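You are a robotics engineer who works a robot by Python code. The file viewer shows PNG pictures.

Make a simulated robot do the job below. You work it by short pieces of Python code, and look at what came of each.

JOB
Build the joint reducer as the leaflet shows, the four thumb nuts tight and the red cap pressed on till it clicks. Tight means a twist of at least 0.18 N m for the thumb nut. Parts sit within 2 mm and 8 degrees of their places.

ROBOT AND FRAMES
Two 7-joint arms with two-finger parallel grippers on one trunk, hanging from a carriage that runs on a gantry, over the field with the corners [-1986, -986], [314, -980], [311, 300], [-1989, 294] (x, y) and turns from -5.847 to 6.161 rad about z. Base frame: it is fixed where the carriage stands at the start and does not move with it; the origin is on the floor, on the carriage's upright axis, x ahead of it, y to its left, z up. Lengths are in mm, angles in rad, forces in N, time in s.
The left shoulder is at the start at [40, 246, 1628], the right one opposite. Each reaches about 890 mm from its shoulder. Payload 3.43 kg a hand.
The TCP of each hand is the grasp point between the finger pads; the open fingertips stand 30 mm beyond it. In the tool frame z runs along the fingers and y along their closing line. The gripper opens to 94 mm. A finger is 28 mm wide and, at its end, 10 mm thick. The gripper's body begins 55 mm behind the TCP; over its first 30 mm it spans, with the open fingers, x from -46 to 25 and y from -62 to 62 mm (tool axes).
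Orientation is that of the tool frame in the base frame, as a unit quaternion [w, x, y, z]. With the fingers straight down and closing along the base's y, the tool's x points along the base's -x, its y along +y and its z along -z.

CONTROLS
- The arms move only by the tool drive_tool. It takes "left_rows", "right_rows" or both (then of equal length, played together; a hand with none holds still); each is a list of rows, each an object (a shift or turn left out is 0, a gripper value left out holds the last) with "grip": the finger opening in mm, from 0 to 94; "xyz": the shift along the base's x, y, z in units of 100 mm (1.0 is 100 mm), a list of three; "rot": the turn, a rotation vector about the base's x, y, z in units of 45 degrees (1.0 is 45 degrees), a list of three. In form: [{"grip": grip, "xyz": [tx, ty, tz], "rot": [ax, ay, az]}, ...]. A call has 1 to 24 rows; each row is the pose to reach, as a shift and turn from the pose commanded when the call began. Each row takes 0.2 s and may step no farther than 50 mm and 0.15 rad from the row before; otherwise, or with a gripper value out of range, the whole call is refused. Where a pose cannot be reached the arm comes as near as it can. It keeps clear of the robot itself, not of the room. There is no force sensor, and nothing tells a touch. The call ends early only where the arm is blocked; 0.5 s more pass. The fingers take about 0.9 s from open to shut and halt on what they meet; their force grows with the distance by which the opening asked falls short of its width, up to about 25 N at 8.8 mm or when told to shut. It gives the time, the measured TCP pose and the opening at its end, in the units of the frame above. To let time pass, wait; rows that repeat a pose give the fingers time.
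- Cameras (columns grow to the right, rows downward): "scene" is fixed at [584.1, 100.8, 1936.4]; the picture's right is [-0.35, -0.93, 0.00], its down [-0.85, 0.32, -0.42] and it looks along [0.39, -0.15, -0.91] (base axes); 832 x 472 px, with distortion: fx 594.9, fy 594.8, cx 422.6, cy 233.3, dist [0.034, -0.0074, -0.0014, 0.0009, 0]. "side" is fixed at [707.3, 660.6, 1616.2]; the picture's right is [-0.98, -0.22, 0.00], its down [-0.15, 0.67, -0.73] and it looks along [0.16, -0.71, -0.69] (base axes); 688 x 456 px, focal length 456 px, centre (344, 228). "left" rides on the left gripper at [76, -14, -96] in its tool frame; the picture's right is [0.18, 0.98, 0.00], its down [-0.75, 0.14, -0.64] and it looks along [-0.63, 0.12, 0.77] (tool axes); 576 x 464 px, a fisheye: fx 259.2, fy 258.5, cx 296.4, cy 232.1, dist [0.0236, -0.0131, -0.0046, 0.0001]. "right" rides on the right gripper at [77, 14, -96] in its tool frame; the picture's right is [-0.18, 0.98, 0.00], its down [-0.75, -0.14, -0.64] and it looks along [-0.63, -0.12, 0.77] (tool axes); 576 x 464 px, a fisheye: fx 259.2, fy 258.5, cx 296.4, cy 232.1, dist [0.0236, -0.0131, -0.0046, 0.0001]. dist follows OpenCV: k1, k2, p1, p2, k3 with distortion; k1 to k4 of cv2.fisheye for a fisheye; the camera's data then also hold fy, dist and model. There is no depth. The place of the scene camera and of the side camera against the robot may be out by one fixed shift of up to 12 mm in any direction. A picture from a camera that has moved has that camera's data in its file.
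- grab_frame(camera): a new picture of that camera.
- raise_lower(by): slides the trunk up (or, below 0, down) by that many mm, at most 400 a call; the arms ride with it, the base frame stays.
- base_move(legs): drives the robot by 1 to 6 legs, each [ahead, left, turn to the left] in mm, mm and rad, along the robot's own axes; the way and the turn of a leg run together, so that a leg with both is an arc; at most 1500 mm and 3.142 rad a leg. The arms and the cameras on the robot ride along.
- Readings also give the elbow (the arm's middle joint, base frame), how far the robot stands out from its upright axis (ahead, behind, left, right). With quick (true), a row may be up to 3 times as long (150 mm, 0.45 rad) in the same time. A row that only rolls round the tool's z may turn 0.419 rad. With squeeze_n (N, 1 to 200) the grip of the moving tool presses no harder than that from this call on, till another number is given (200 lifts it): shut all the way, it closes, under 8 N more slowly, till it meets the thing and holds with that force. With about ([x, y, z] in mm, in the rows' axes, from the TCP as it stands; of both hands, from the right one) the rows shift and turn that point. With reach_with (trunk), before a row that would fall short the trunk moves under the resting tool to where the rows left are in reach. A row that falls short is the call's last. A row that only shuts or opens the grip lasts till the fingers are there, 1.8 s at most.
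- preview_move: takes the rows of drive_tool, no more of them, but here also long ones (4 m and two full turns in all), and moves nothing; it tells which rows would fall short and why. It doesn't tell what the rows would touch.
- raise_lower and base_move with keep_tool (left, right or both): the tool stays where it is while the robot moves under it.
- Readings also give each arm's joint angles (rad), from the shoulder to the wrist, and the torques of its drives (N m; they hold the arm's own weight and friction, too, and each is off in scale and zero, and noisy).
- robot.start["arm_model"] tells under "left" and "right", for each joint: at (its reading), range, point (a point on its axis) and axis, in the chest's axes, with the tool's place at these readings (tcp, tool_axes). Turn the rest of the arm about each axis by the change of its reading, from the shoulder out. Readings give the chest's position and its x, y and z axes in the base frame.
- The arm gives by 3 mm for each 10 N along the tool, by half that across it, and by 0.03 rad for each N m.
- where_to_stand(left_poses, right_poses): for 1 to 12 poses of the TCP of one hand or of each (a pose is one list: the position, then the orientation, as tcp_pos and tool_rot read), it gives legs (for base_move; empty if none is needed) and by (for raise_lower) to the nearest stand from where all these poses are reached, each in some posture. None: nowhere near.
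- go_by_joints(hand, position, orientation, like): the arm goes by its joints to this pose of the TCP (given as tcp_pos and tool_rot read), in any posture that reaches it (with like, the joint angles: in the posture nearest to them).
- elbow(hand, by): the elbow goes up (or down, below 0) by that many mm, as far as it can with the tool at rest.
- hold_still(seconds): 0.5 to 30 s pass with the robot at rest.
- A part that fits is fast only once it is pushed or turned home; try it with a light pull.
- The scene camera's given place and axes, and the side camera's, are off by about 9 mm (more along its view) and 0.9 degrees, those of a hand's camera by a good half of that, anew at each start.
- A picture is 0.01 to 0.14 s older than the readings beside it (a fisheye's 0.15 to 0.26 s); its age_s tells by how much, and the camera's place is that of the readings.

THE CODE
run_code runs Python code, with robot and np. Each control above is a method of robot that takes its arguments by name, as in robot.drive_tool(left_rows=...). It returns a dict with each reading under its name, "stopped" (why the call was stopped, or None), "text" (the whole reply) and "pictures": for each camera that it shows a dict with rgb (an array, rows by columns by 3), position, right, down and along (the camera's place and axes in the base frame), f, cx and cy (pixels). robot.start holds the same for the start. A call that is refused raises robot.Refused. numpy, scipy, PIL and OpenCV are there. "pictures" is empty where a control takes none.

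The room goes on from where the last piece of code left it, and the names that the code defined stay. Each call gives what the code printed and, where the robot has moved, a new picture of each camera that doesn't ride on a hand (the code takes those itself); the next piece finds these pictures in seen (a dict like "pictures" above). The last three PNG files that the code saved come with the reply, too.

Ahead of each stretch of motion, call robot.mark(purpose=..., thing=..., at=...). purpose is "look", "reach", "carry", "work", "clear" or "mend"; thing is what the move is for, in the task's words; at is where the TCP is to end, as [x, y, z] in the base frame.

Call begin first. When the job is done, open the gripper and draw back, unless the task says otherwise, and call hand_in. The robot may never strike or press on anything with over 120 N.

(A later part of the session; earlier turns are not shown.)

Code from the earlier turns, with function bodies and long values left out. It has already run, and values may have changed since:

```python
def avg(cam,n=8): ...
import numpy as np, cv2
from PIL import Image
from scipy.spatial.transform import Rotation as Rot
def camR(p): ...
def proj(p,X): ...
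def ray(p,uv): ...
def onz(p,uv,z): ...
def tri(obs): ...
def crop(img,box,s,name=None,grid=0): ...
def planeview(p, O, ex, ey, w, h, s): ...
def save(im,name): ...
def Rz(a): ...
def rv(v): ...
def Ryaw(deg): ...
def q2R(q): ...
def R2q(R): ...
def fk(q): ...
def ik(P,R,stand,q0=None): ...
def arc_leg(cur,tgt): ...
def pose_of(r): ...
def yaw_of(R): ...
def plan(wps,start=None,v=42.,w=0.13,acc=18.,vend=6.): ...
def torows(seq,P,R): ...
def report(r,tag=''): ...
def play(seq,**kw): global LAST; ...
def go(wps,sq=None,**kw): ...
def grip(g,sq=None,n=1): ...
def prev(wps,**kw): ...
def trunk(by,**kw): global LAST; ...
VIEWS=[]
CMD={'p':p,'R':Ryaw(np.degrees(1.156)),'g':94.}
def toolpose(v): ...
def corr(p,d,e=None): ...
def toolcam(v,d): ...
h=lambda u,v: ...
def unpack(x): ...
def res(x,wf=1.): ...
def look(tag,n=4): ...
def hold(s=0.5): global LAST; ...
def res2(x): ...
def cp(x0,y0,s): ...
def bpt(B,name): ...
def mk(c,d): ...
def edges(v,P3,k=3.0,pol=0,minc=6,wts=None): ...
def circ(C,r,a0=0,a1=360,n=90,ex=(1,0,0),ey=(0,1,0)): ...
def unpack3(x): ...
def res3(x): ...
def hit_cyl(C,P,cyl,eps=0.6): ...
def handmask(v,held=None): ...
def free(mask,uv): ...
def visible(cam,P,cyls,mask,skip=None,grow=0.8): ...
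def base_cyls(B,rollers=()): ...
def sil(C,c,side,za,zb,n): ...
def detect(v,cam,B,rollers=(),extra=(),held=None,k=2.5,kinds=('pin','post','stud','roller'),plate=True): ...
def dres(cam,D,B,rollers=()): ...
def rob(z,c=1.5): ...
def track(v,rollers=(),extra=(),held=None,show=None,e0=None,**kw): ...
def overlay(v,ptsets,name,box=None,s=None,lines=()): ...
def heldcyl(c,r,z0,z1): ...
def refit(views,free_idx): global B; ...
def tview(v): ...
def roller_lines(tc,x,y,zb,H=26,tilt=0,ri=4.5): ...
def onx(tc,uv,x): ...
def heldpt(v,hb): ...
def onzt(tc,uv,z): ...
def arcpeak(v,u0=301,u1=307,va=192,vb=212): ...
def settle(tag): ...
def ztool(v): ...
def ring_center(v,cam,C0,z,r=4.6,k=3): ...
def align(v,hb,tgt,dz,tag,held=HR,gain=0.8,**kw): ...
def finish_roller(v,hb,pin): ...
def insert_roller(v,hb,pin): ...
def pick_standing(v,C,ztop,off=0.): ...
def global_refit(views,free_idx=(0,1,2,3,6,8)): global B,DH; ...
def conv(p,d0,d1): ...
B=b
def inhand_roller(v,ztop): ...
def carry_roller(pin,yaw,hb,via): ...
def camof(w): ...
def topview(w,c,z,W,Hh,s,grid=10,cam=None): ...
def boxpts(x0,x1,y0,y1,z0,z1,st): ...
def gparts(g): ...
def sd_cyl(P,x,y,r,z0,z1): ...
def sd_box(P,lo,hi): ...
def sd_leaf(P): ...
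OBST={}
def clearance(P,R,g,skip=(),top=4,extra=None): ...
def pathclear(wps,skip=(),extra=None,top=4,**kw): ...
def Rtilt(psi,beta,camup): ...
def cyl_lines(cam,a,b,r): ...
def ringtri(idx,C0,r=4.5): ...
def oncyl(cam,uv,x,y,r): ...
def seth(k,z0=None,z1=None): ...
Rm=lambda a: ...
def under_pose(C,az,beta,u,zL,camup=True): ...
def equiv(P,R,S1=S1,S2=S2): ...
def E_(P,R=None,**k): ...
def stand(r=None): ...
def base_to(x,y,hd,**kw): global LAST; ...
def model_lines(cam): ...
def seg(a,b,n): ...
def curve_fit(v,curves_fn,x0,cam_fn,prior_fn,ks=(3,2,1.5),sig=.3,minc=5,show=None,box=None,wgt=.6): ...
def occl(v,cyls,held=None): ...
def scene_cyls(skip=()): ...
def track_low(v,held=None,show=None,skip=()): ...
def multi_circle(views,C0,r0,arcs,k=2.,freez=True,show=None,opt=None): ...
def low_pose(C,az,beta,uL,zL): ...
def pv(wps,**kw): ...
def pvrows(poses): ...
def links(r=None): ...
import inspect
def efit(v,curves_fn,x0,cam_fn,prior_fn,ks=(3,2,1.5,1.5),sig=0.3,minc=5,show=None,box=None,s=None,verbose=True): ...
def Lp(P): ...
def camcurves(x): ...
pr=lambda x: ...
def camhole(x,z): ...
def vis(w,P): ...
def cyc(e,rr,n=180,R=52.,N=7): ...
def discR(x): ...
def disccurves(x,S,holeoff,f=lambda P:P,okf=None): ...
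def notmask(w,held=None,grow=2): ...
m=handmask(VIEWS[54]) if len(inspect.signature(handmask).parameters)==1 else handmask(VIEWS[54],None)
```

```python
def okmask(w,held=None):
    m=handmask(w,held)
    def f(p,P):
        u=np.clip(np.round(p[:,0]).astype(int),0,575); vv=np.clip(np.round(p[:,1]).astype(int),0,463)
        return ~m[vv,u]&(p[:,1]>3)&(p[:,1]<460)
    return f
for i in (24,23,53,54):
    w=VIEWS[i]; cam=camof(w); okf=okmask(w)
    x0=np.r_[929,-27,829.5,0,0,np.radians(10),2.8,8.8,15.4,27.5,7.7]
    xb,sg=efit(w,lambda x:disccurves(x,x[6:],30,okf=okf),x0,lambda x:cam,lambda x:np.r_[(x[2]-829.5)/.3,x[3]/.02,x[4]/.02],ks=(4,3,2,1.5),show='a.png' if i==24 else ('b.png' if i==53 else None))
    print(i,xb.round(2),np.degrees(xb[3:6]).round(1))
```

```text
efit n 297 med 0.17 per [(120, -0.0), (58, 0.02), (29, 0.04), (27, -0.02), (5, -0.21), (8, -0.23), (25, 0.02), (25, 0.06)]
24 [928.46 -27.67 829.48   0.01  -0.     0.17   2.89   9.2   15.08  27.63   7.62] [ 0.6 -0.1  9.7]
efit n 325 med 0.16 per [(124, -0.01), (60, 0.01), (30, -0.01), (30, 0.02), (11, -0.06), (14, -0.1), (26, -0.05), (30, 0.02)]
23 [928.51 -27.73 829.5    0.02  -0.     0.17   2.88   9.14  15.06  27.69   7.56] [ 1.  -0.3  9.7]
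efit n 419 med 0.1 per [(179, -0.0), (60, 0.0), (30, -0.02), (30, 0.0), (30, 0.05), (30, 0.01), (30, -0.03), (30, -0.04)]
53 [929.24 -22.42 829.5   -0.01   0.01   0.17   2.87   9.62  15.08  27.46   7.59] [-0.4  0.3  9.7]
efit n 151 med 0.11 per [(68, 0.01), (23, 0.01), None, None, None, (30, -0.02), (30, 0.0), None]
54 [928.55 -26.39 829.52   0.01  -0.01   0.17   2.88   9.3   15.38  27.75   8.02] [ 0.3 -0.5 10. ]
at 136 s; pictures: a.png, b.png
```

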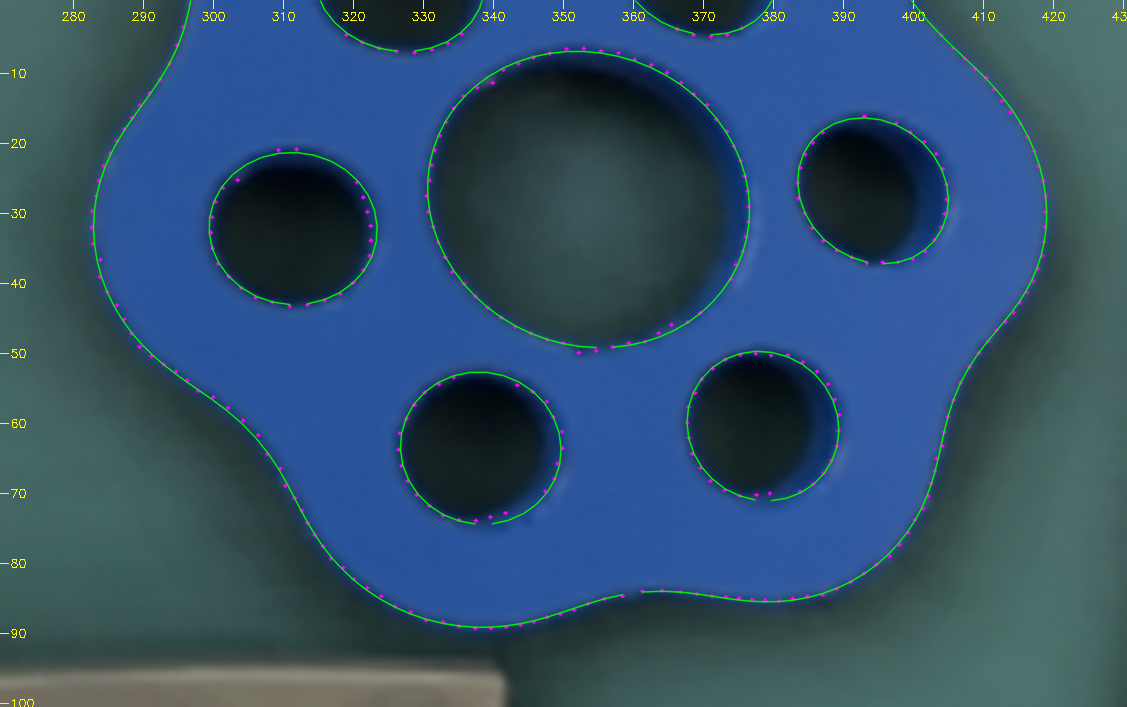

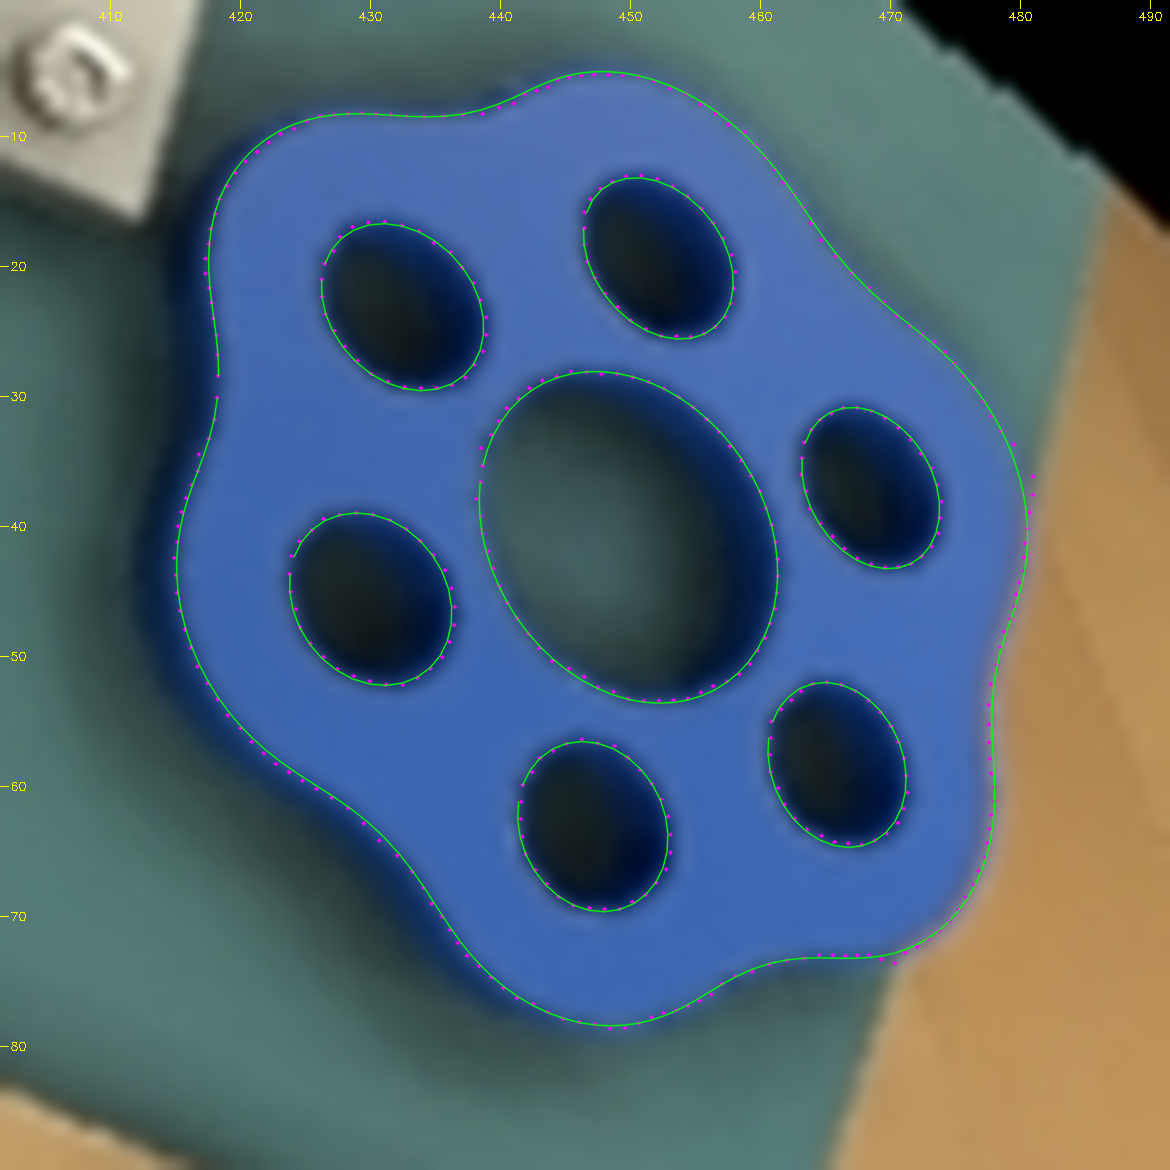

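```python
SD=np.array([2.93,8.75,15.35,27.95,7.72])
for i,x0 in ((53,[1138,186,843]),(19,[1146,181,843]),(8,[1143,182,843]),(20,[1146,181,843]),(14,[1146,181,843])):
    w=VIEWS[i]; cam=camof(w); okf=okmask(w)
    x0=np.r_[x0,0.14,0,np.radians(-14)]
    try:
        xo,sg=efit(w,lambda x:disccurves(x,SD,0,okf=okf),x0,lambda x:cam,lambda x:np.r_[(x[2]-843)/10],ks=(5,4,3,2,1.5),show='a.png' if i==53 else ('b.png' if i==19 else None))
        print(i,xo[:3].round(2),np.degrees(xo[3:6]).round(1),sg.round(2))
        if i==53: xo53=xo
    except Exception as e: print(i,e)
for i in (24,23,54,60):
    w=VIEWS[i]; cam=camof(w); okf=okmask(w)
    x0=np.r_[928.5,-27.5,829,0,0,np.radians(9.7)]
    xb,sg=efit(w,lambda x:disccurves(x,SD,30,okf=okf),x0,lambda x:cam,lambda x:np.r_[(x[2]-829)/10,x[3]/.005,x[4]/.005],ks=(4,3,2,1.5))
    print(i,xb[:3].round(2),np.degrees(xb[3:6]).round(1))
```

```text
efit n 390 med 0.19 per [(151, -0.05), (60, 0.21), (30, 0.17), (30, 0.08), (30, 0.18), (29, 0.23), (30, 0.16), (30, 0.23)]
53 [1139.24  188.55  839.46] [  6.2  -0.9 -13.5] [0.1  0.16 0.38 0.01 0.01 0.  ]
efit n 420 med 0.1 per [(180, -0.02), (60, 0.06), (30, 0.1), (30, -0.01), (30, 0.07), (30, 0.08), (30, 0.02), (30, 0.01)]
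19 [1148.35  185.37  841.51] [  6.6  -0.2 -12. ] [0.06 0.25 0.34 0.   0.   0.  ]
efit n 419 med 0.18 per [(179, -0.04), (60, 0.24), (30, 0.11), (30, 0.18), (30, 0.14), (30, 0.1), (30, 0.15), (30, 0.12)]
8 [1146.44  184.8   842.31] [  6.2  -0.2 -12. ] [0.28 0.29 0.41 0.   0.   0.  ]
efit n 420 med 0.15 per [(180, -0.02), (60, 0.15), (30, 0.07), (30, 0.08), (30, 0.02), (30, -0.0), (30, -0.0), (30, -0.01)]
20 [1147.75  185.34  841.26] [  6.6  -0.  -11.9] [0.05 0.19 0.16 0.   0.   0.  ]
efit n 376 med 0.18 per [(141, -0.06), (60, 0.21), (25, 0.07), (30, 0.15), (30, 0.04), (30, 0.06), (30, 0.03), (30, 0.07)]
14 [1147.48  184.85  841.19] [  6.5  -0.2 -12. ] [0.24 0.33 0.26 0.   0.   0.  ]
efit n 297 med 0.19 per [(120, -0.01), (57, 0.14), (29, 0.03), (28, -0.01), (5, -0.19), (8, -0.22), (25, 0.02), (25, 0.11)]
24 [928.25 -27.22 827.48] [ 0.3 -0.1  9.7]
efit n 323 med 0.17 per [(124, -0.03), (59, 0.19), (30, 0.08), (30, 0.14), (11, 0.01), (14, -0.03), (25, 0.05), (30, 0.09)]
23 [928.32 -27.33 827.62] [ 0.4 -0.1  9.7]
efit n 151 med 0.26 per [(68, 0.1), (23, -0.24), None, None, None, (30, -0.49), (30, -0.4), None]
54 [928.19 -27.35 827.59] [ 0.2 -0.4  9.9]
efit n 261 med 0.17 per [(112, 0.02), (36, 0.04), None, (24, 0.0), (30, 0.08), (30, -0.02), (29, -0.06), None]
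60 [928.35 -27.45 828.32] [ 0.2 -0.4  9.6]
at 136 s; pictures: a.png, b.png
```

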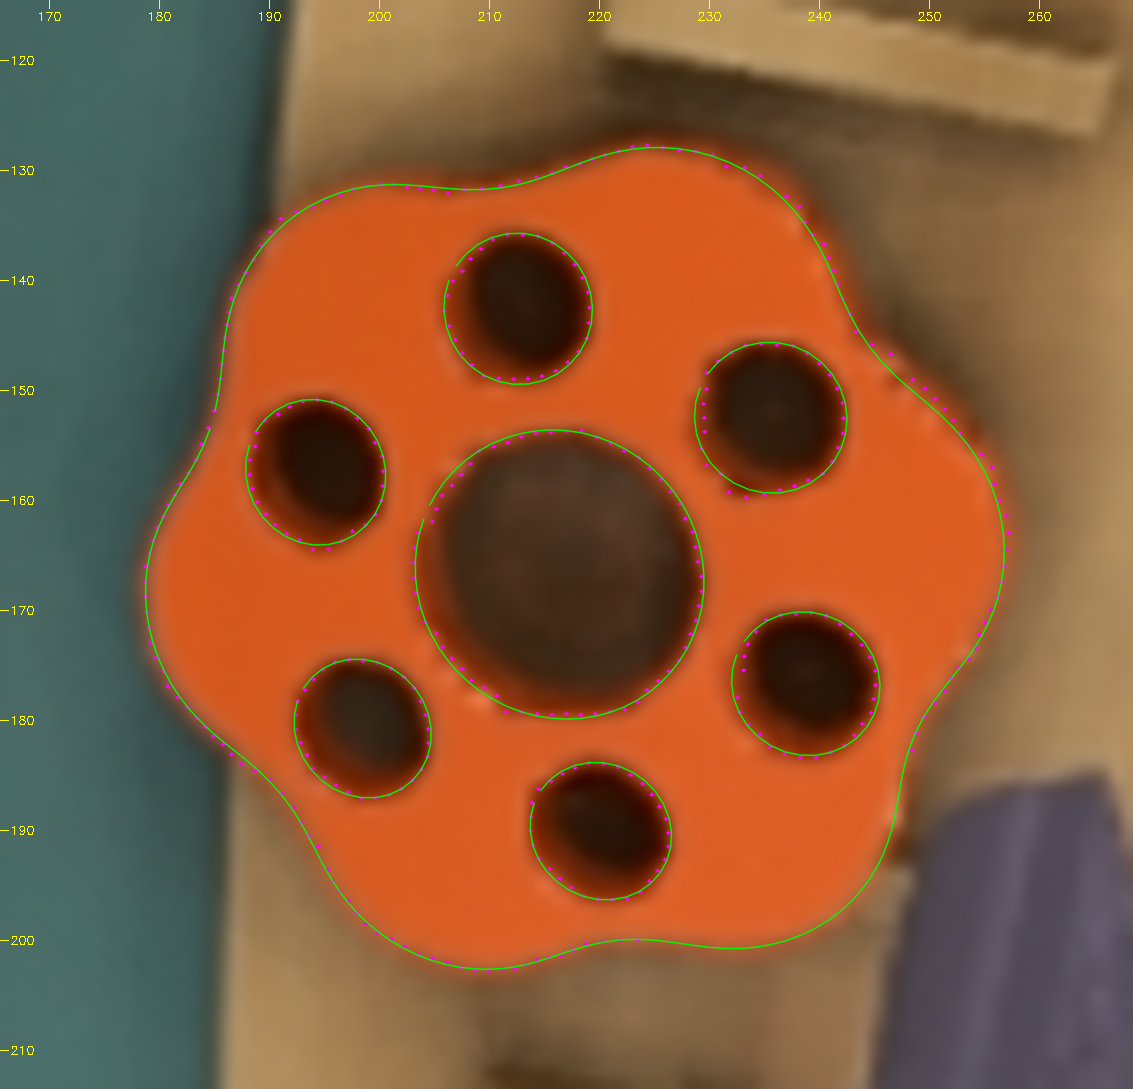

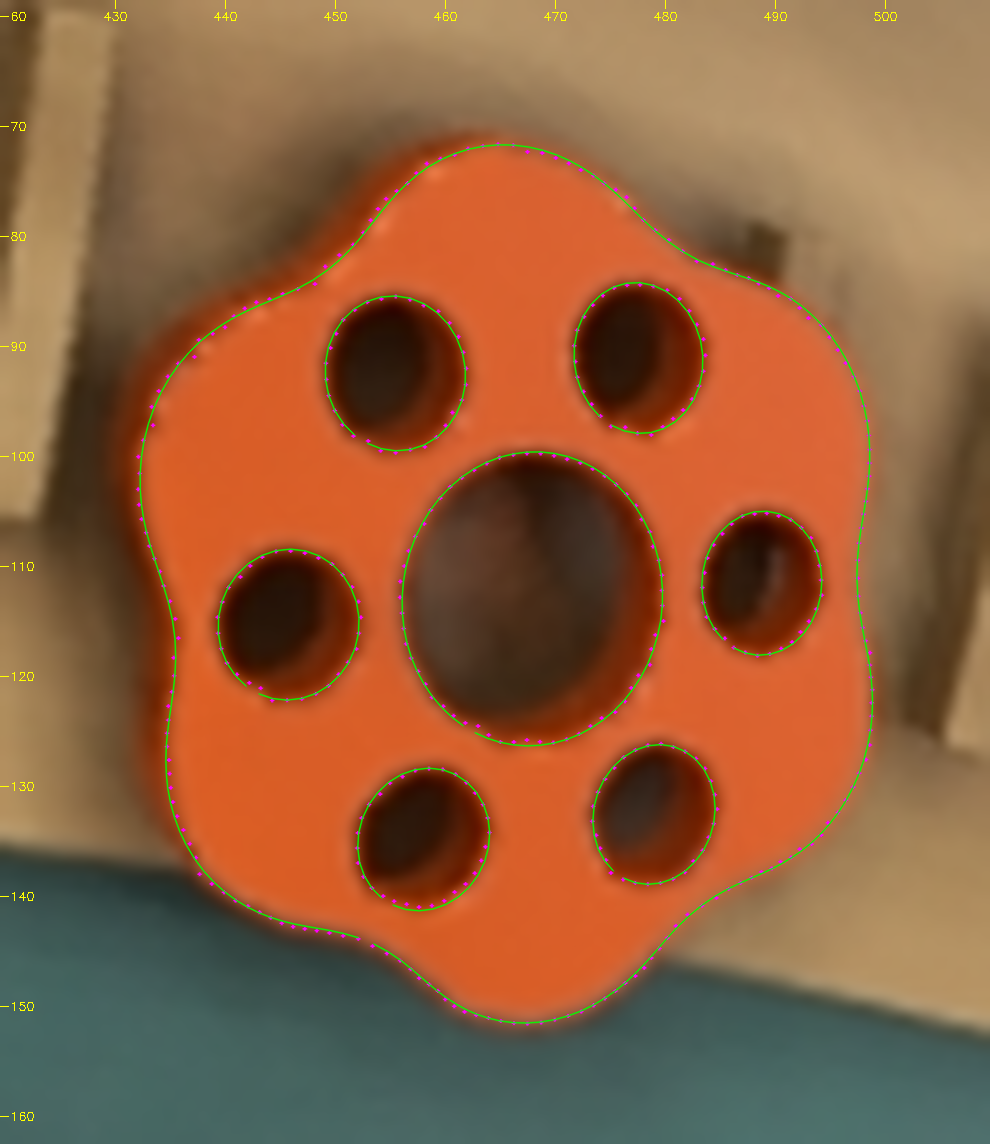

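```python
o=cyc(SD[0],SD[1],720); s=np.abs(o[:,1])<=14; print('half width in pad',o[s,0].max().round(2),'hull',o[:,0].max().round(2),o[np.argmax(o[:,0]),1].round(1),'lobe',np.linalg.norm(o,axis=1).max().round(2))
def discgrasp(x,k,depth):
    """closing axis = valley axis k (deg from the disc's x); camera at that axis -90"""
    Rd=discR(x); R=Rd@Ryaw(k+90); n=Rd[:,2]
    return x[:3]+n*(30-depth),R,n
xo=np.r_[1139.0,186.0,841.3,np.radians([6.5,-0.2,-13.5])]
Pg,Rg,n=discgrasp(xo,0,3.5); print(Pg,Rg.round(3))
p0=CMD['p'].copy()
Ppre=Pg+n*28
wps=[dict(p=p0+[2,6,45],R=CMD['R'],g=34.5,r=20,v=25),dict(p=np.array([1110,90,975.]),g=94,r=60),dict(p=Ppre+n*25,R=Rg,r=15),dict(p=Ppre,R=Rg,v=25)]
prev(wps)
print(pathclear(wps,skip=('orange',),top=6))
Rpl=Ryaw(60); Ppl=np.array([B[0],B[1]-3,932.])
prev(wps+[dict(p=Pg),dict(p=Pg+[0,0,100]),dict(p=Ppl+[0,0,40],R=Rpl),dict(p=Ppl)],v=120,w=.4)
print(clearance(Ppl,Rpl,92),clearance(Ppl,Ryaw(120),92))
```

```text
half width in pad 42.43 hull 42.43 13.8 lobe 46.18
[1138.90769603  183.00012093  867.62949307] [[-0.233 -0.972  0.003]
 [-0.966  0.232  0.113]
 [-0.111  0.023 -0.994]]
18 rows: right hand would fall short: row 5, 6, 7, 8 (row 5: joint 3 at its end (1 is at the shoulder); short by 8.0 mm and 0.0 rad; another posture of the arm reaches the last pose; with reach_with the robot looks for a place from which the rows are in reach)
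[(6.3, 0, 'finger', 's45stud'), (10.6, 0, 'finger', 'shaft'), (16.6, 0, 'finger', 'p116'), (16.6, 0, 'finger', 'p13'), (16.6, 0, 'finger', 'p167'), (16.7, 0, 'body', 's45stud')]
20 rows: right hand would fall short: row 5, 6 (row 5: joint 3 at its end (1 is at the shoulder); short by 47.0 mm and 0.0 rad; another posture of the arm reaches the last pose; with reach_with the robot looks for a place from which the rows are in reach)
[(1.0, 'finger', 'p-39'), (1.0, 'finger', 'p167'), (3.2, 'finger', 's-45'), (5.0, 'finger', 's-45stud')] [(1.0, 'finger', 'p-141'), (1.0, 'finger', 'p13'), (3.2, 'finger', 's-135'), (5.0, 'finger', 's-135stud')]
at 136 s; pictures: scene, side
```

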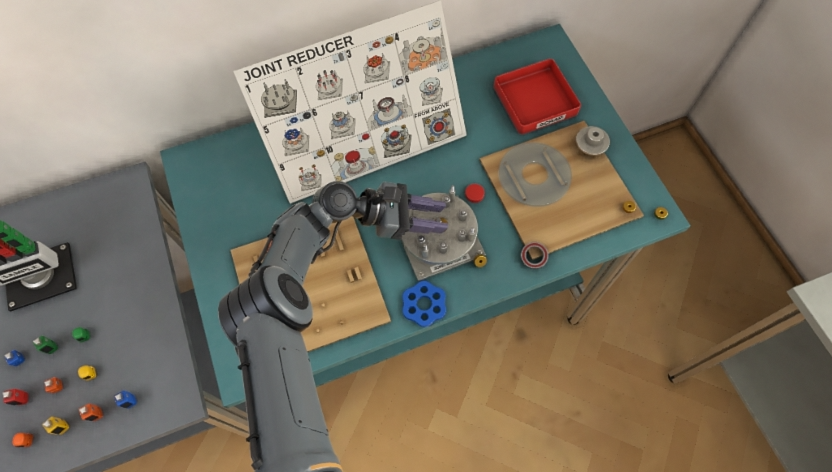

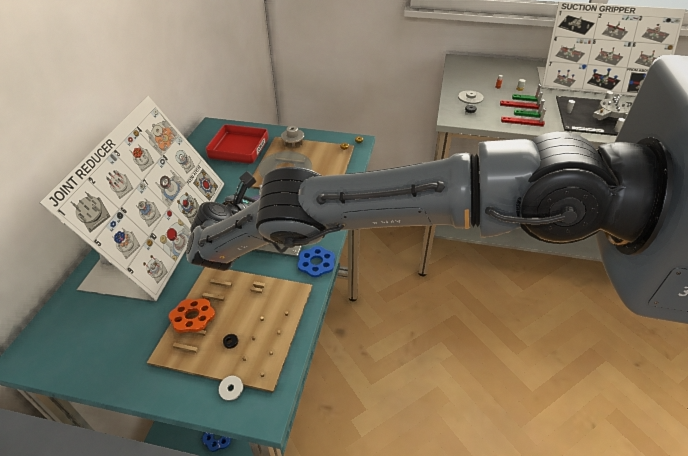

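```python
from scipy.spatial.transform import Slerp
def slerpR(A,Bm,t): return Slerp([0,1],Rot.from_matrix([A,Bm]))(t).as_matrix()
for mid,t in (((1045,0,985),.55),((1030,20,980),.6),((1060,30,985),.75)):
    wps=[dict(p=p0+[-3,3,42],R=slerpR(CMD['R'],Rg,.08),g=34.5,r=20,v=25),dict(p=np.array(mid,float),R=slerpR(CMD['R'],Rg,t),g=70,r=60),dict(p=Ppre+n*30,R=Rg,g=94,r=20),dict(p=Ppre,R=Rg,v=25)]
    prev(wps); print(pathclear(wps,skip=('orange',),top=4))
```

```text
14 rows: every row is in reach
[(6.8, 0, 'finger', 's45stud'), (10.0, 0, 'finger', 'shaft'), (11.8, 1, 'finger', 's135stud'), (15.9, 0, 'finger', 'p167')]
14 rows: every row is in reach
[(6.9, 0, 'finger', 's45stud'), (10.0, 0, 'finger', 'shaft'), (11.8, 1, 'finger', 's135stud'), (15.9, 0, 'finger', 'p167')]
15 rows: every row is in reach
[(6.9, 0, 'finger', 's45stud'), (10.0, 0, 'finger', 'shaft'), (12.1, 1, 'finger', 's135stud'), (15.9, 0, 'finger', 'p167')]
at 136 s; pictures: scene, side
```

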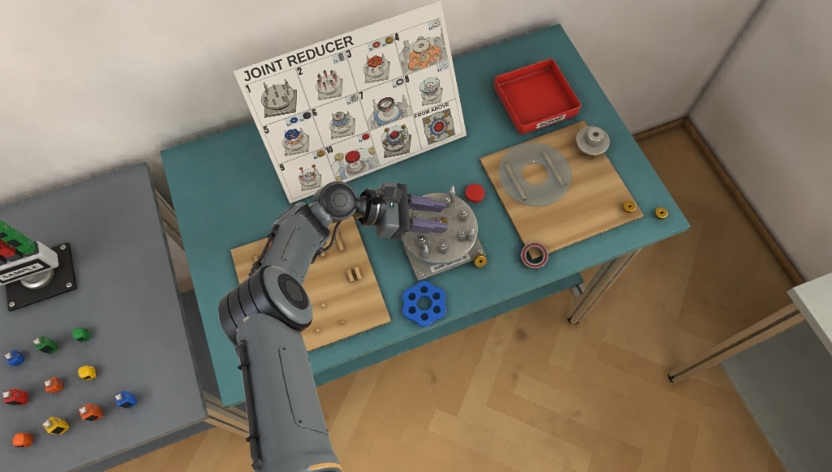

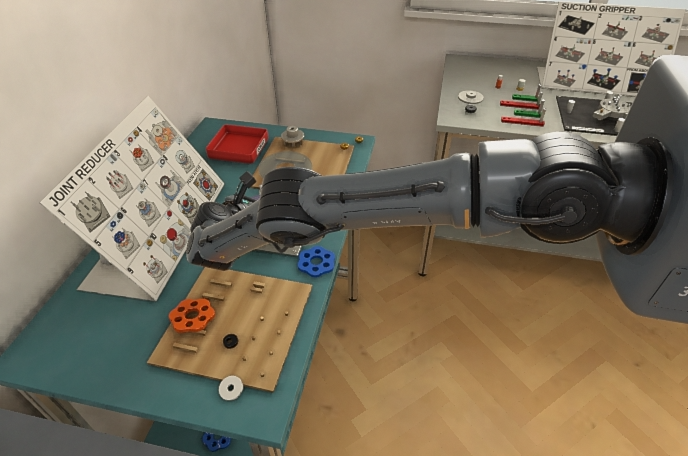

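```python
wps=[dict(p=p0+[-3,3,45],R=slerpR(CMD['R'],Rg,.08),g=34.5,r=20,v=25),dict(p=np.array([1052,15,988.]),R=slerpR(CMD['R'],Rg,.62),g=60,r=60),dict(p=Ppre+n*30,R=Rg,g=94,r=20),dict(p=Ppre,R=Rg,v=25)]
prev(wps)
robot.mark(purpose='reach',thing='orange disc',at=Pg.round(1).tolist())
go(wps)
v=settle('pre_orange')
cam=camof(v); okf=okmask(v)
xo1,sg=efit(v,lambda x:disccurves(x,SD,0,okf=okf),xo,lambda x:cam,lambda x:np.r_[(x[2]-841.3)/5],ks=(8,6,4,3,2,1.5),show='a.png')
print(xo1[:3].round(2),np.degrees(xo1[3:6]).round(1),sg.round(2))
crop(v['rgb'],(0,0,576,464),2,'b.png')
```

```text
14 rows: every row is in reach
[14 rows] t 138.9 tcp [1138.1  179.   896.7] err [-0.7 -0.8  1.3] rerr [-0.004 -0.002  0.003] gap 94.0 q [ 0.98  1.91 -2.15  1.1  -0.39  0.66  1.36] tq [-2.86, 14.5, 2.57, -5.5, 0.49, 0.03, 0.08] chest 1296.7 
look pre_orange 62 n 4 of 5 tcp [1138.1   179.89  897.02] err [-0.71  0.06  1.57] [-0.0021 -0.004   0.0002]
efit n 415 med 0.19 per [(175, -0.03), (60, 0.18), (30, -0.17), (30, -0.02), (30, 0.0), (30, -0.11), (30, -0.08), (30, -0.01)]
[1140.02  186.68  841.59] [  6.1  -0.3 -13.6] [0.03 0.05 0.09 0.   0.   0.  ]
at 139 s; pictures: scene, side, a.png, b.png
```

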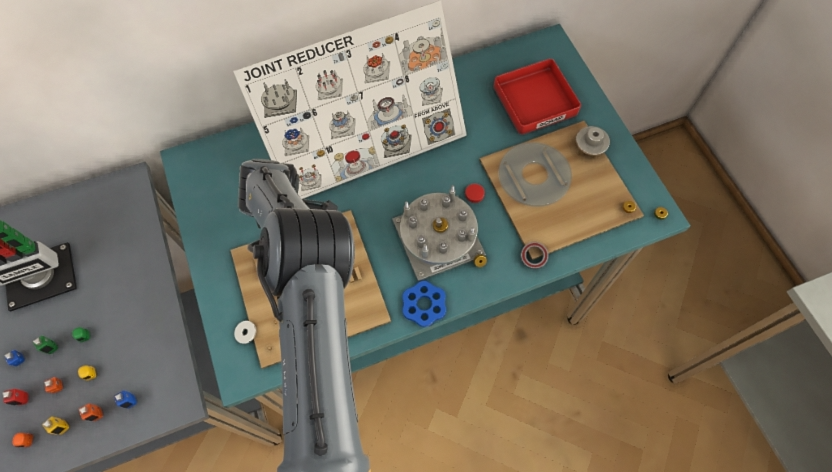

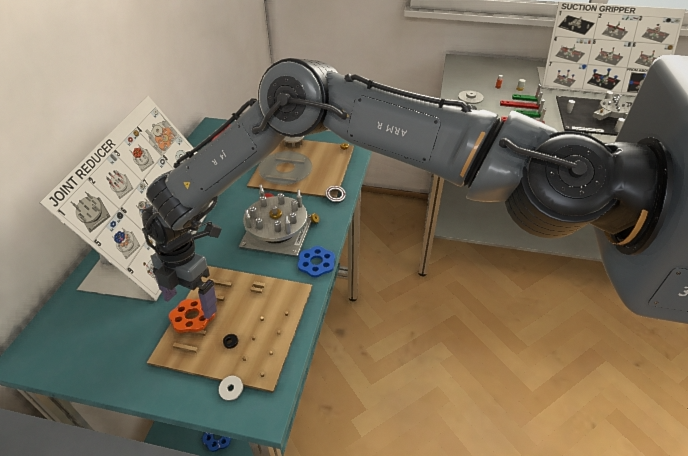

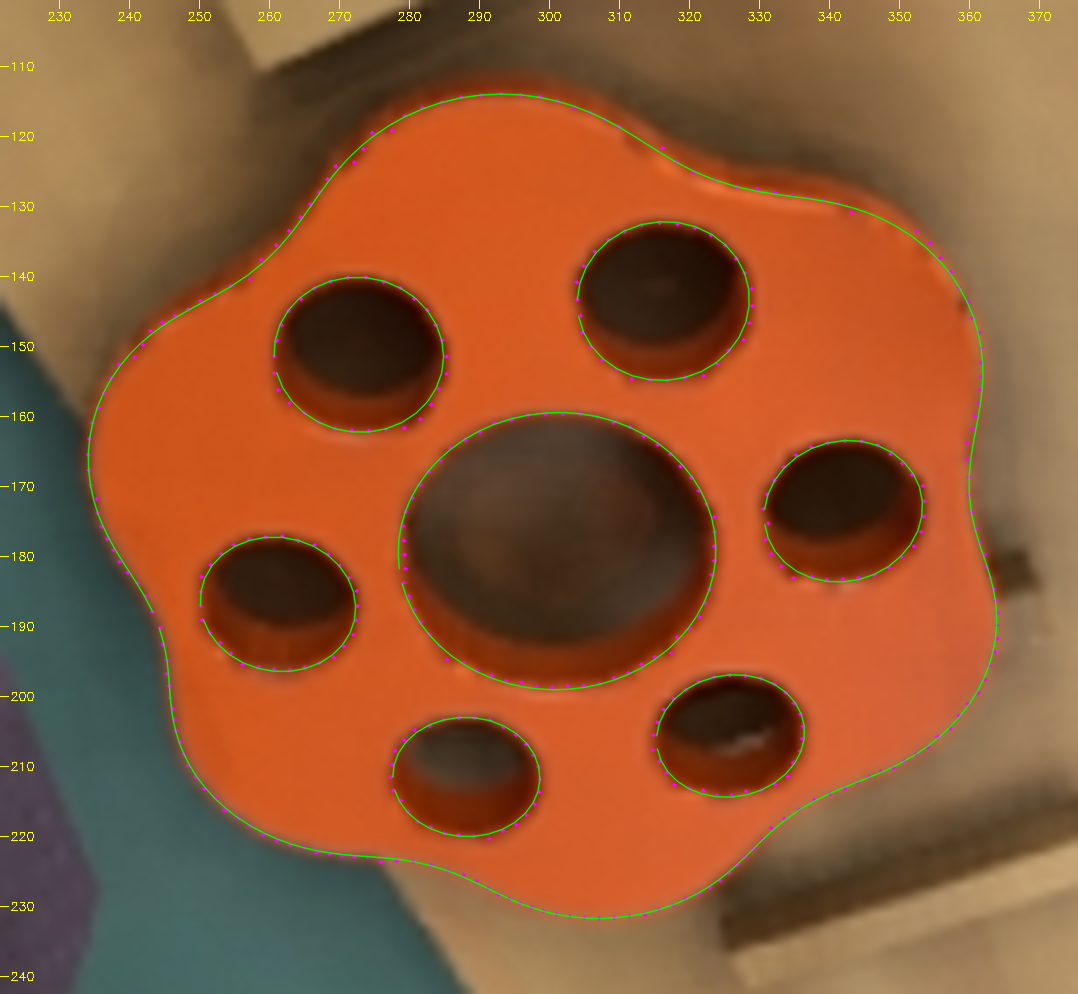

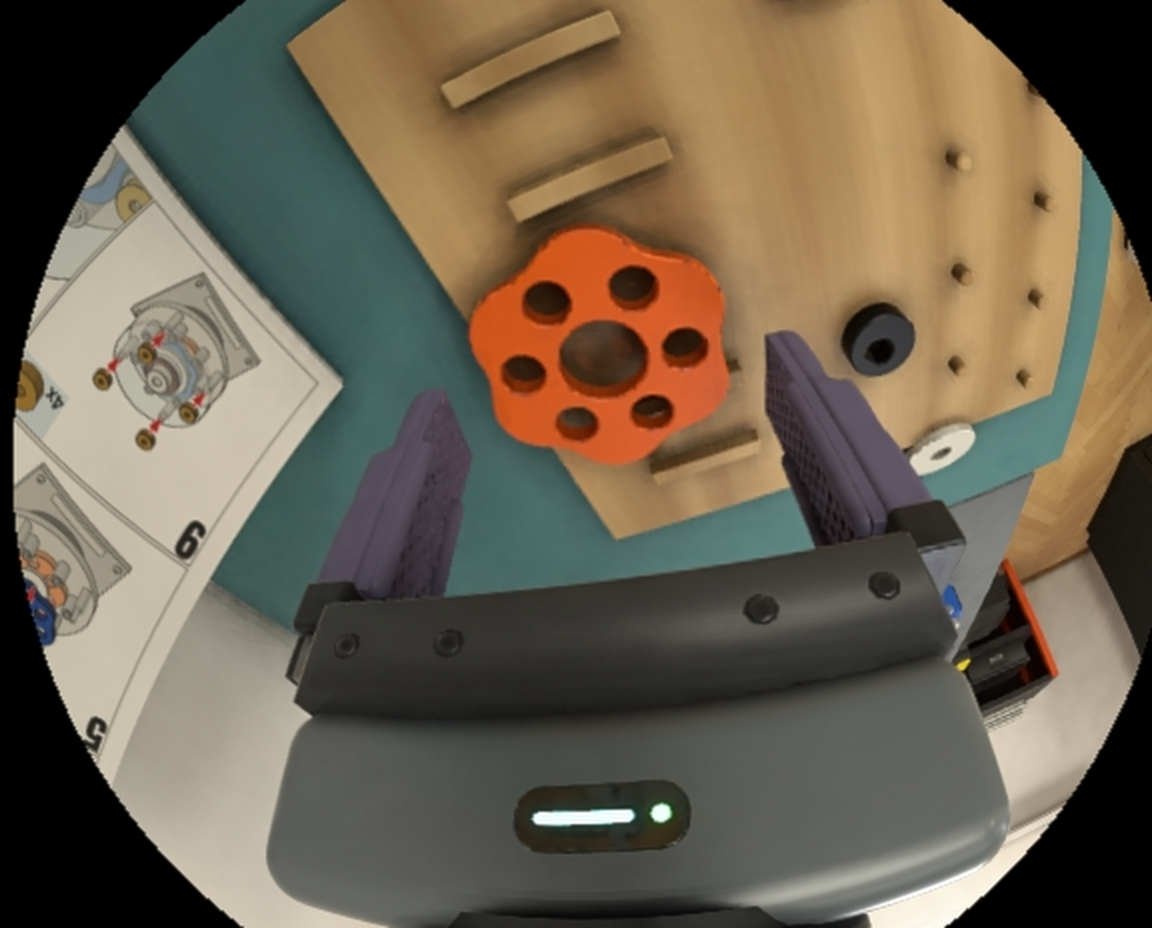

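```python
def discfit_tool(v,x0,holeoff,show=None,ks=(5,4,3,2,1.5),okf=None,prior=None):
    """disc pose in a frame F fixed to the tool: F axes = tool axes turned so z is up (x_F=-x_t, y_F=y_t, z_F=-z_t)"""
    tv=tview(v); okf=okf or okmask(v)
    x,sg=efit(v,lambda x:disccurves(x,SD,holeoff,f=lambda P:P*[-1,1,-1],okf=okf),x0,lambda x:tv,prior or (lambda x:np.r_[(x[2]-x0[2])/5]),ks=ks,show=show)
    print('in tool F',x[:3].round(2),np.degrees(x[3:6]).round(2)); return x
FT=np.diag([-1.,1,-1])
def toF(v,xw,Rt=None,T=None):
    Rt=v['toolR'] if Rt is None else Rt; T=v['tcp'] if T is None else T
    RFw=Rt@FT; c=RFw.T@(xw[:3]-T); Rd=RFw.T@discR(xw)
    nz=Rd[:,2]; rv_=np.cross([0,0,1],nz); yaw=Rot.from_matrix(Rot.from_rotvec(rv_).as_matrix().T@Rd).as_rotvec()[2]
    return np.r_[c,rv_[:2],yaw]
xf=discfit_tool(v,toF(v,xo1),0)
dP=CMD['R']@FT@(xf[:3]-[0,0,-26.3]); print(dP)
Rc=CMD['R']@FT@Rot.from_rotvec([xf[3],xf[4],xf[5]+np.pi/2]).as_matrix()@FT; print(Rot.from_matrix(Rc@CMD['R'].T).as_rotvec())
go([dict(p=CMD['p']+dP,R=Rc,v=16)],vend=4)
v=settle('at_orange')
xf=discfit_tool(v,np.r_[0,0,-26.3,0,0,-np.pi/2],0,show='a.png')
crop(v['rgb'],(170,100,440,310),4,'b.png')
```

```text
efit n 415 med 0.19 per [(175, -0.04), (60, 0.19), (30, -0.15), (30, -0.01), (30, 0.01), (30, -0.11), (30, -0.09), (30, -0.0)]
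in tool F [  0.92  -1.32 -55.85] [  0.04   0.3  -90.08]
[  1.59798868   3.93043719 -29.28676163]
[-0.00496537  0.00207059 -0.00126326]
[3 rows] t 140.3 tcp [1139.5  184.5  866.9] err [-0.9  0.7  0.7] rerr [ 0.001 -0.005  0.004] gap 94.0 q [ 1.09  1.84 -2.33  1.03 -0.3   0.66  1.43] tq [-3.31, 11.09, 2.17, -5.72, 0.28, -0.01, 0.16] chest 1296.7 
look at_orange 63 n 4 of 5 tcp [1139.98  183.46  867.75] err [-0.43 -0.3   1.58] [ 0.0034 -0.0052  0.0021]
efit n 412 med 0.2 per [(175, -0.02), (59, 0.14), (30, 0.06), (30, 0.16), (30, -0.02), (29, -0.03), (30, -0.01), (29, 0.02)]
in tool F [ -0.49   0.14 -26.28] [  0.13   0.05 -90.01]
at 141 s; pictures: scene, side, a.png, b.png
```

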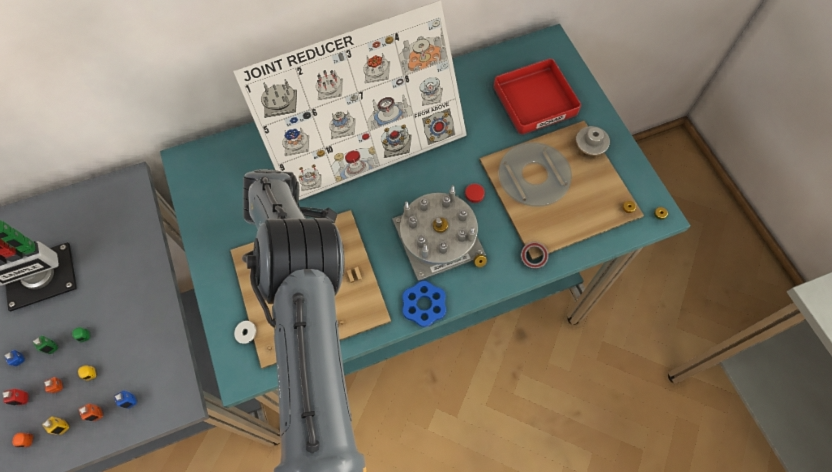

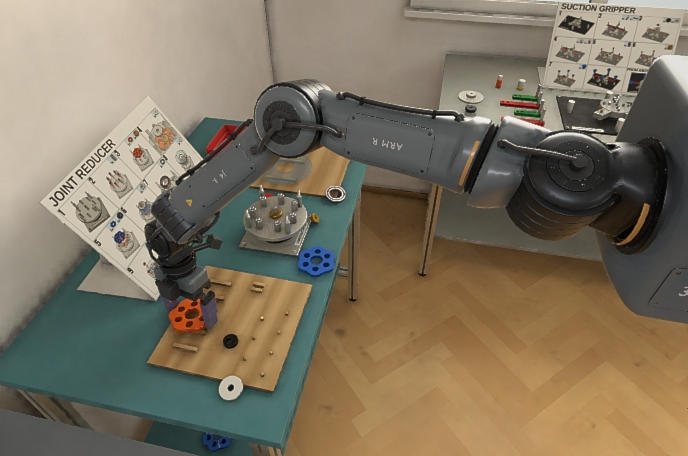

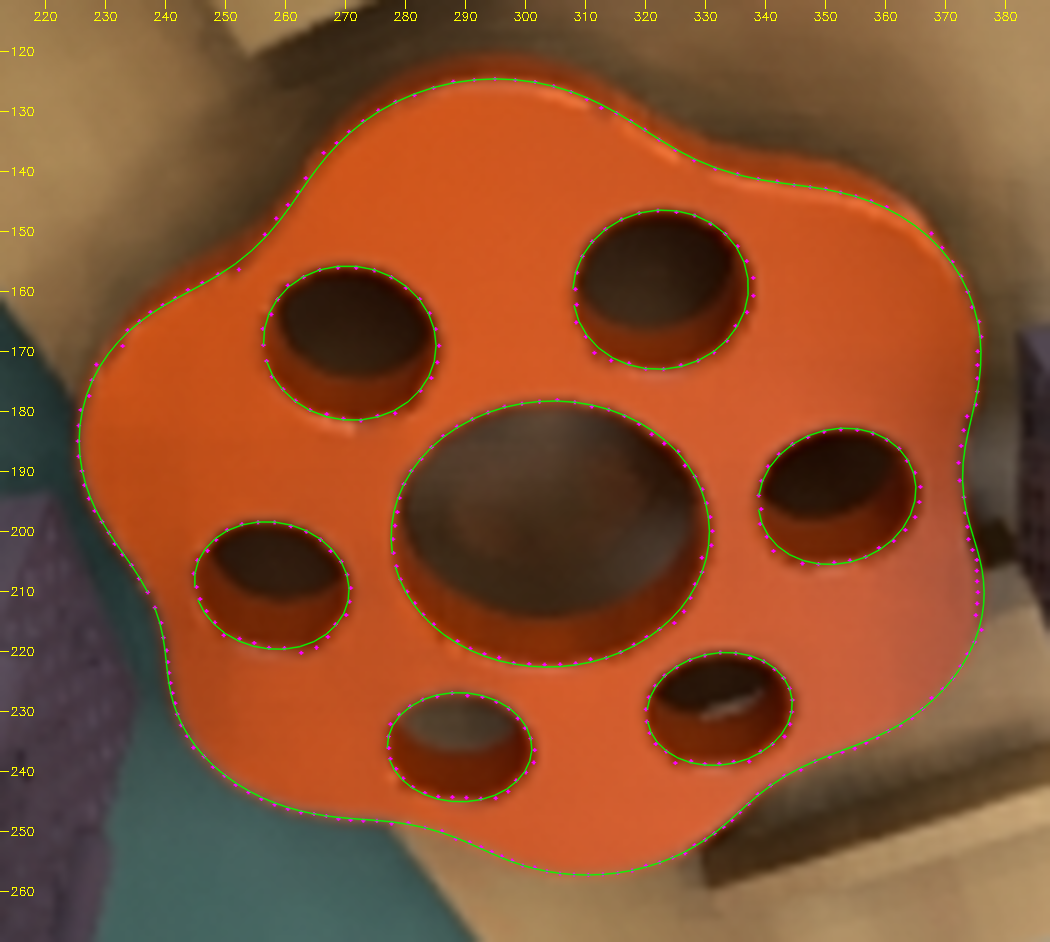

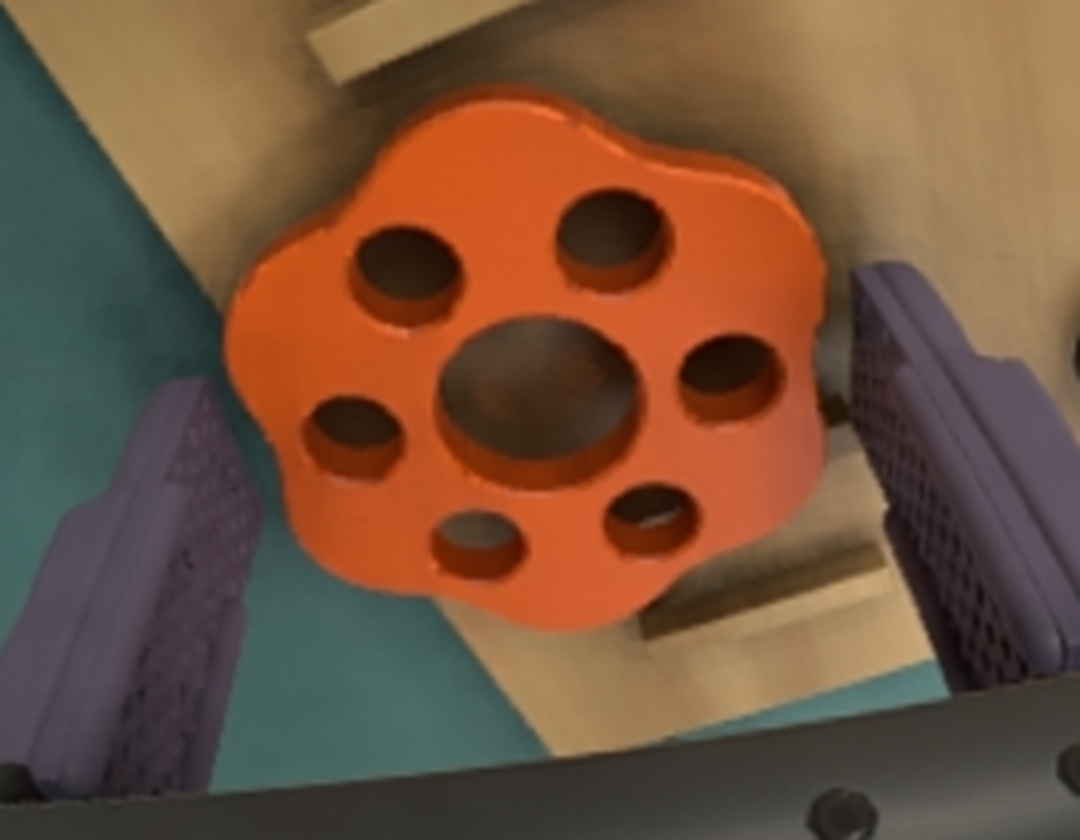

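```python
tv=tview(v)
L=[]
for sgn in (1,-1):
    L.append(proj(tv,np.array([[14,47.3*sgn,2],[14,47.3*sgn,30],[-14,47.3*sgn,30],[-14,47.3*sgn,2]])))
    L.append(proj(tv,np.array([[14,47.3*sgn,26.3],[-14,47.3*sgn,26.3]])))
overlay(v,[L[0][:1]],'a.png',box=(195,180,255,260),s=12,lines=L)
overlay(v,[L[0][:1]],'b.png',box=(360,150,420,240),s=12,lines=L)
```

```text
at 141 s; pictures: a.png, b.png
```

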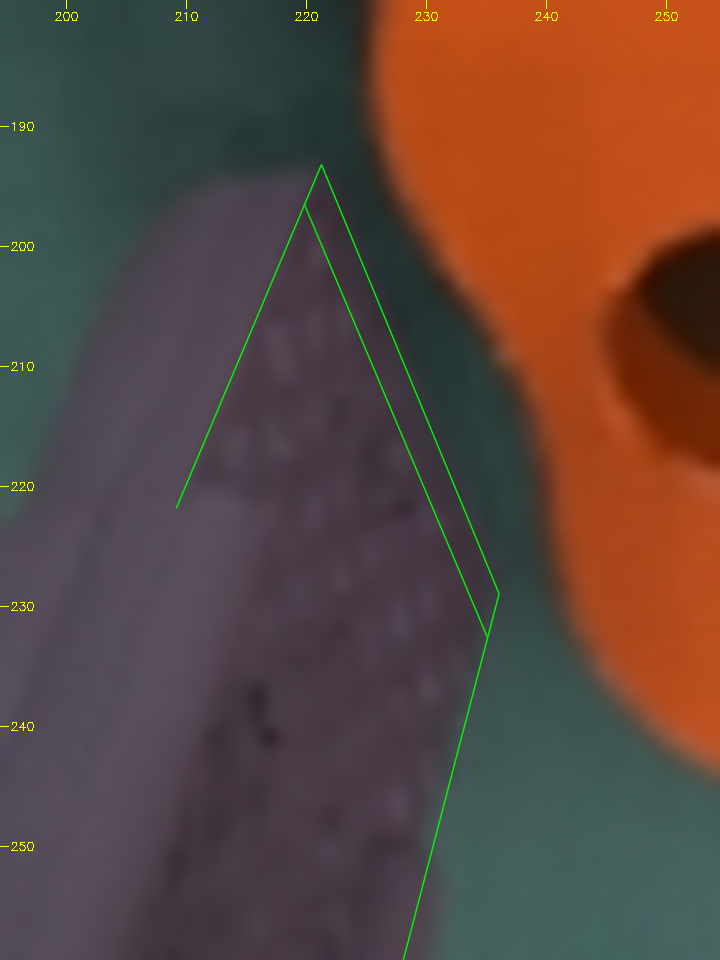

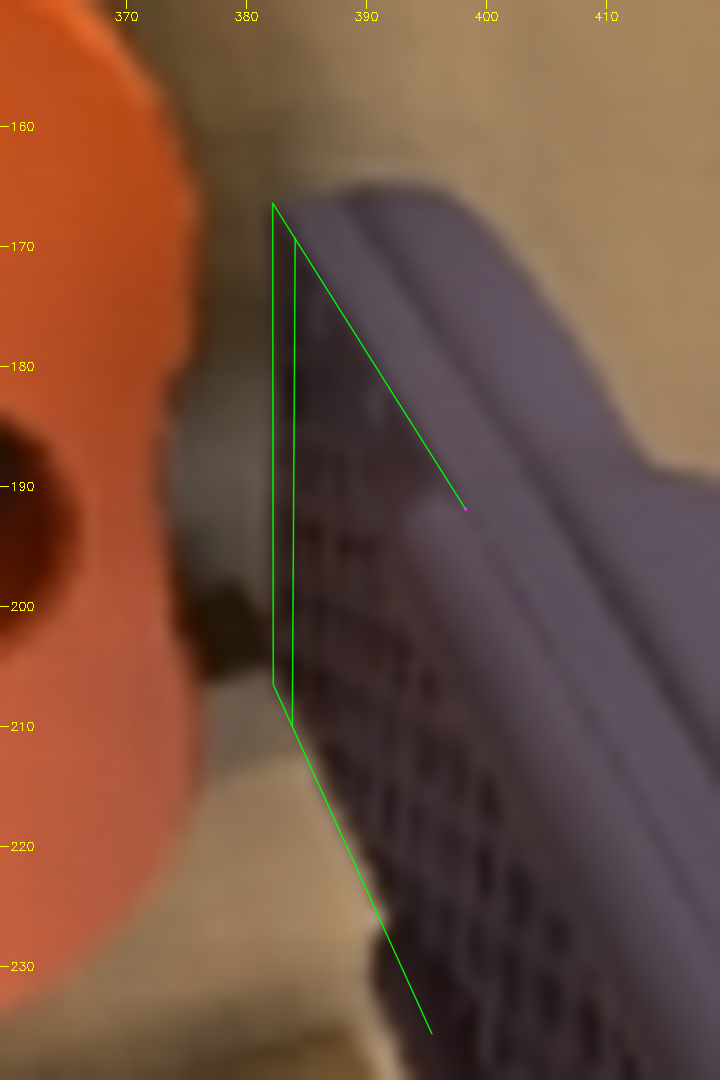

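```python
grip(0)
v=settle('held_orange')
xf=discfit_tool(v,xf,0,show='a.png')
Rpl=Ryaw(60); Ppl=np.array([B[0],B[1]-3,938.5])
p0=CMD['p'].copy()
wps=[dict(p=p0+n*30,R=CMD['R'],g=0,r=15,v=20),dict(p=np.array([1110,95,975.]),r=60),dict(p=Ppl+[0,4,38],R=Rpl,r=20),dict(p=Ppl,R=Rpl,v=20)]
prev(wps)
wc=[dict(w,g=85) for w in wps]
HD=np.r_[circ([0,0,26],46.5,n=24),circ([0,0,34.5],46.5,n=24)]
print(pathclear(wc,skip=('orange','railsL'),extra=HD,start=(p0,CMD['R'],85),top=5))
```

```text
[1 rows] t 142.0 tcp [1139.   183.   866.1] err [-1.4 -0.8 -0.1] rerr [-0.006 -0.002  0.003] gap 84.4 q [ 1.09  1.83 -2.33  1.03 -0.31  0.67  1.43] tq [-2.81, 12.24, 2.13, -5.77, 0.31, 0.02, 0.08] chest 1296.7 
look held_orange 64 n 4 of 5 tcp [1139.92  183.09  867.26] err [-0.48 -0.68  1.09] [-0.0031 -0.0033  0.0019]
efit n 366 med 0.19 per [(127, -0.04), (60, 0.14), (30, 0.13), (30, 0.01), (30, -0.05), (30, -0.2), (30, 0.03), (29, 0.02)]
in tool F [  0.04   0.06 -26.35] [  0.14  -0.39 -89.9 ]
12 rows: every row is in reach
[(3.0, 11, 'held', 'p-141'), (3.0, 11, 'held', 'p-39'), (3.0, 11, 'held', 'p-90'), (3.0, 11, 'held', 'p13'), (3.0, 11, 'held', 'p167')]
at 143 s; pictures: scene, side, a.png
```

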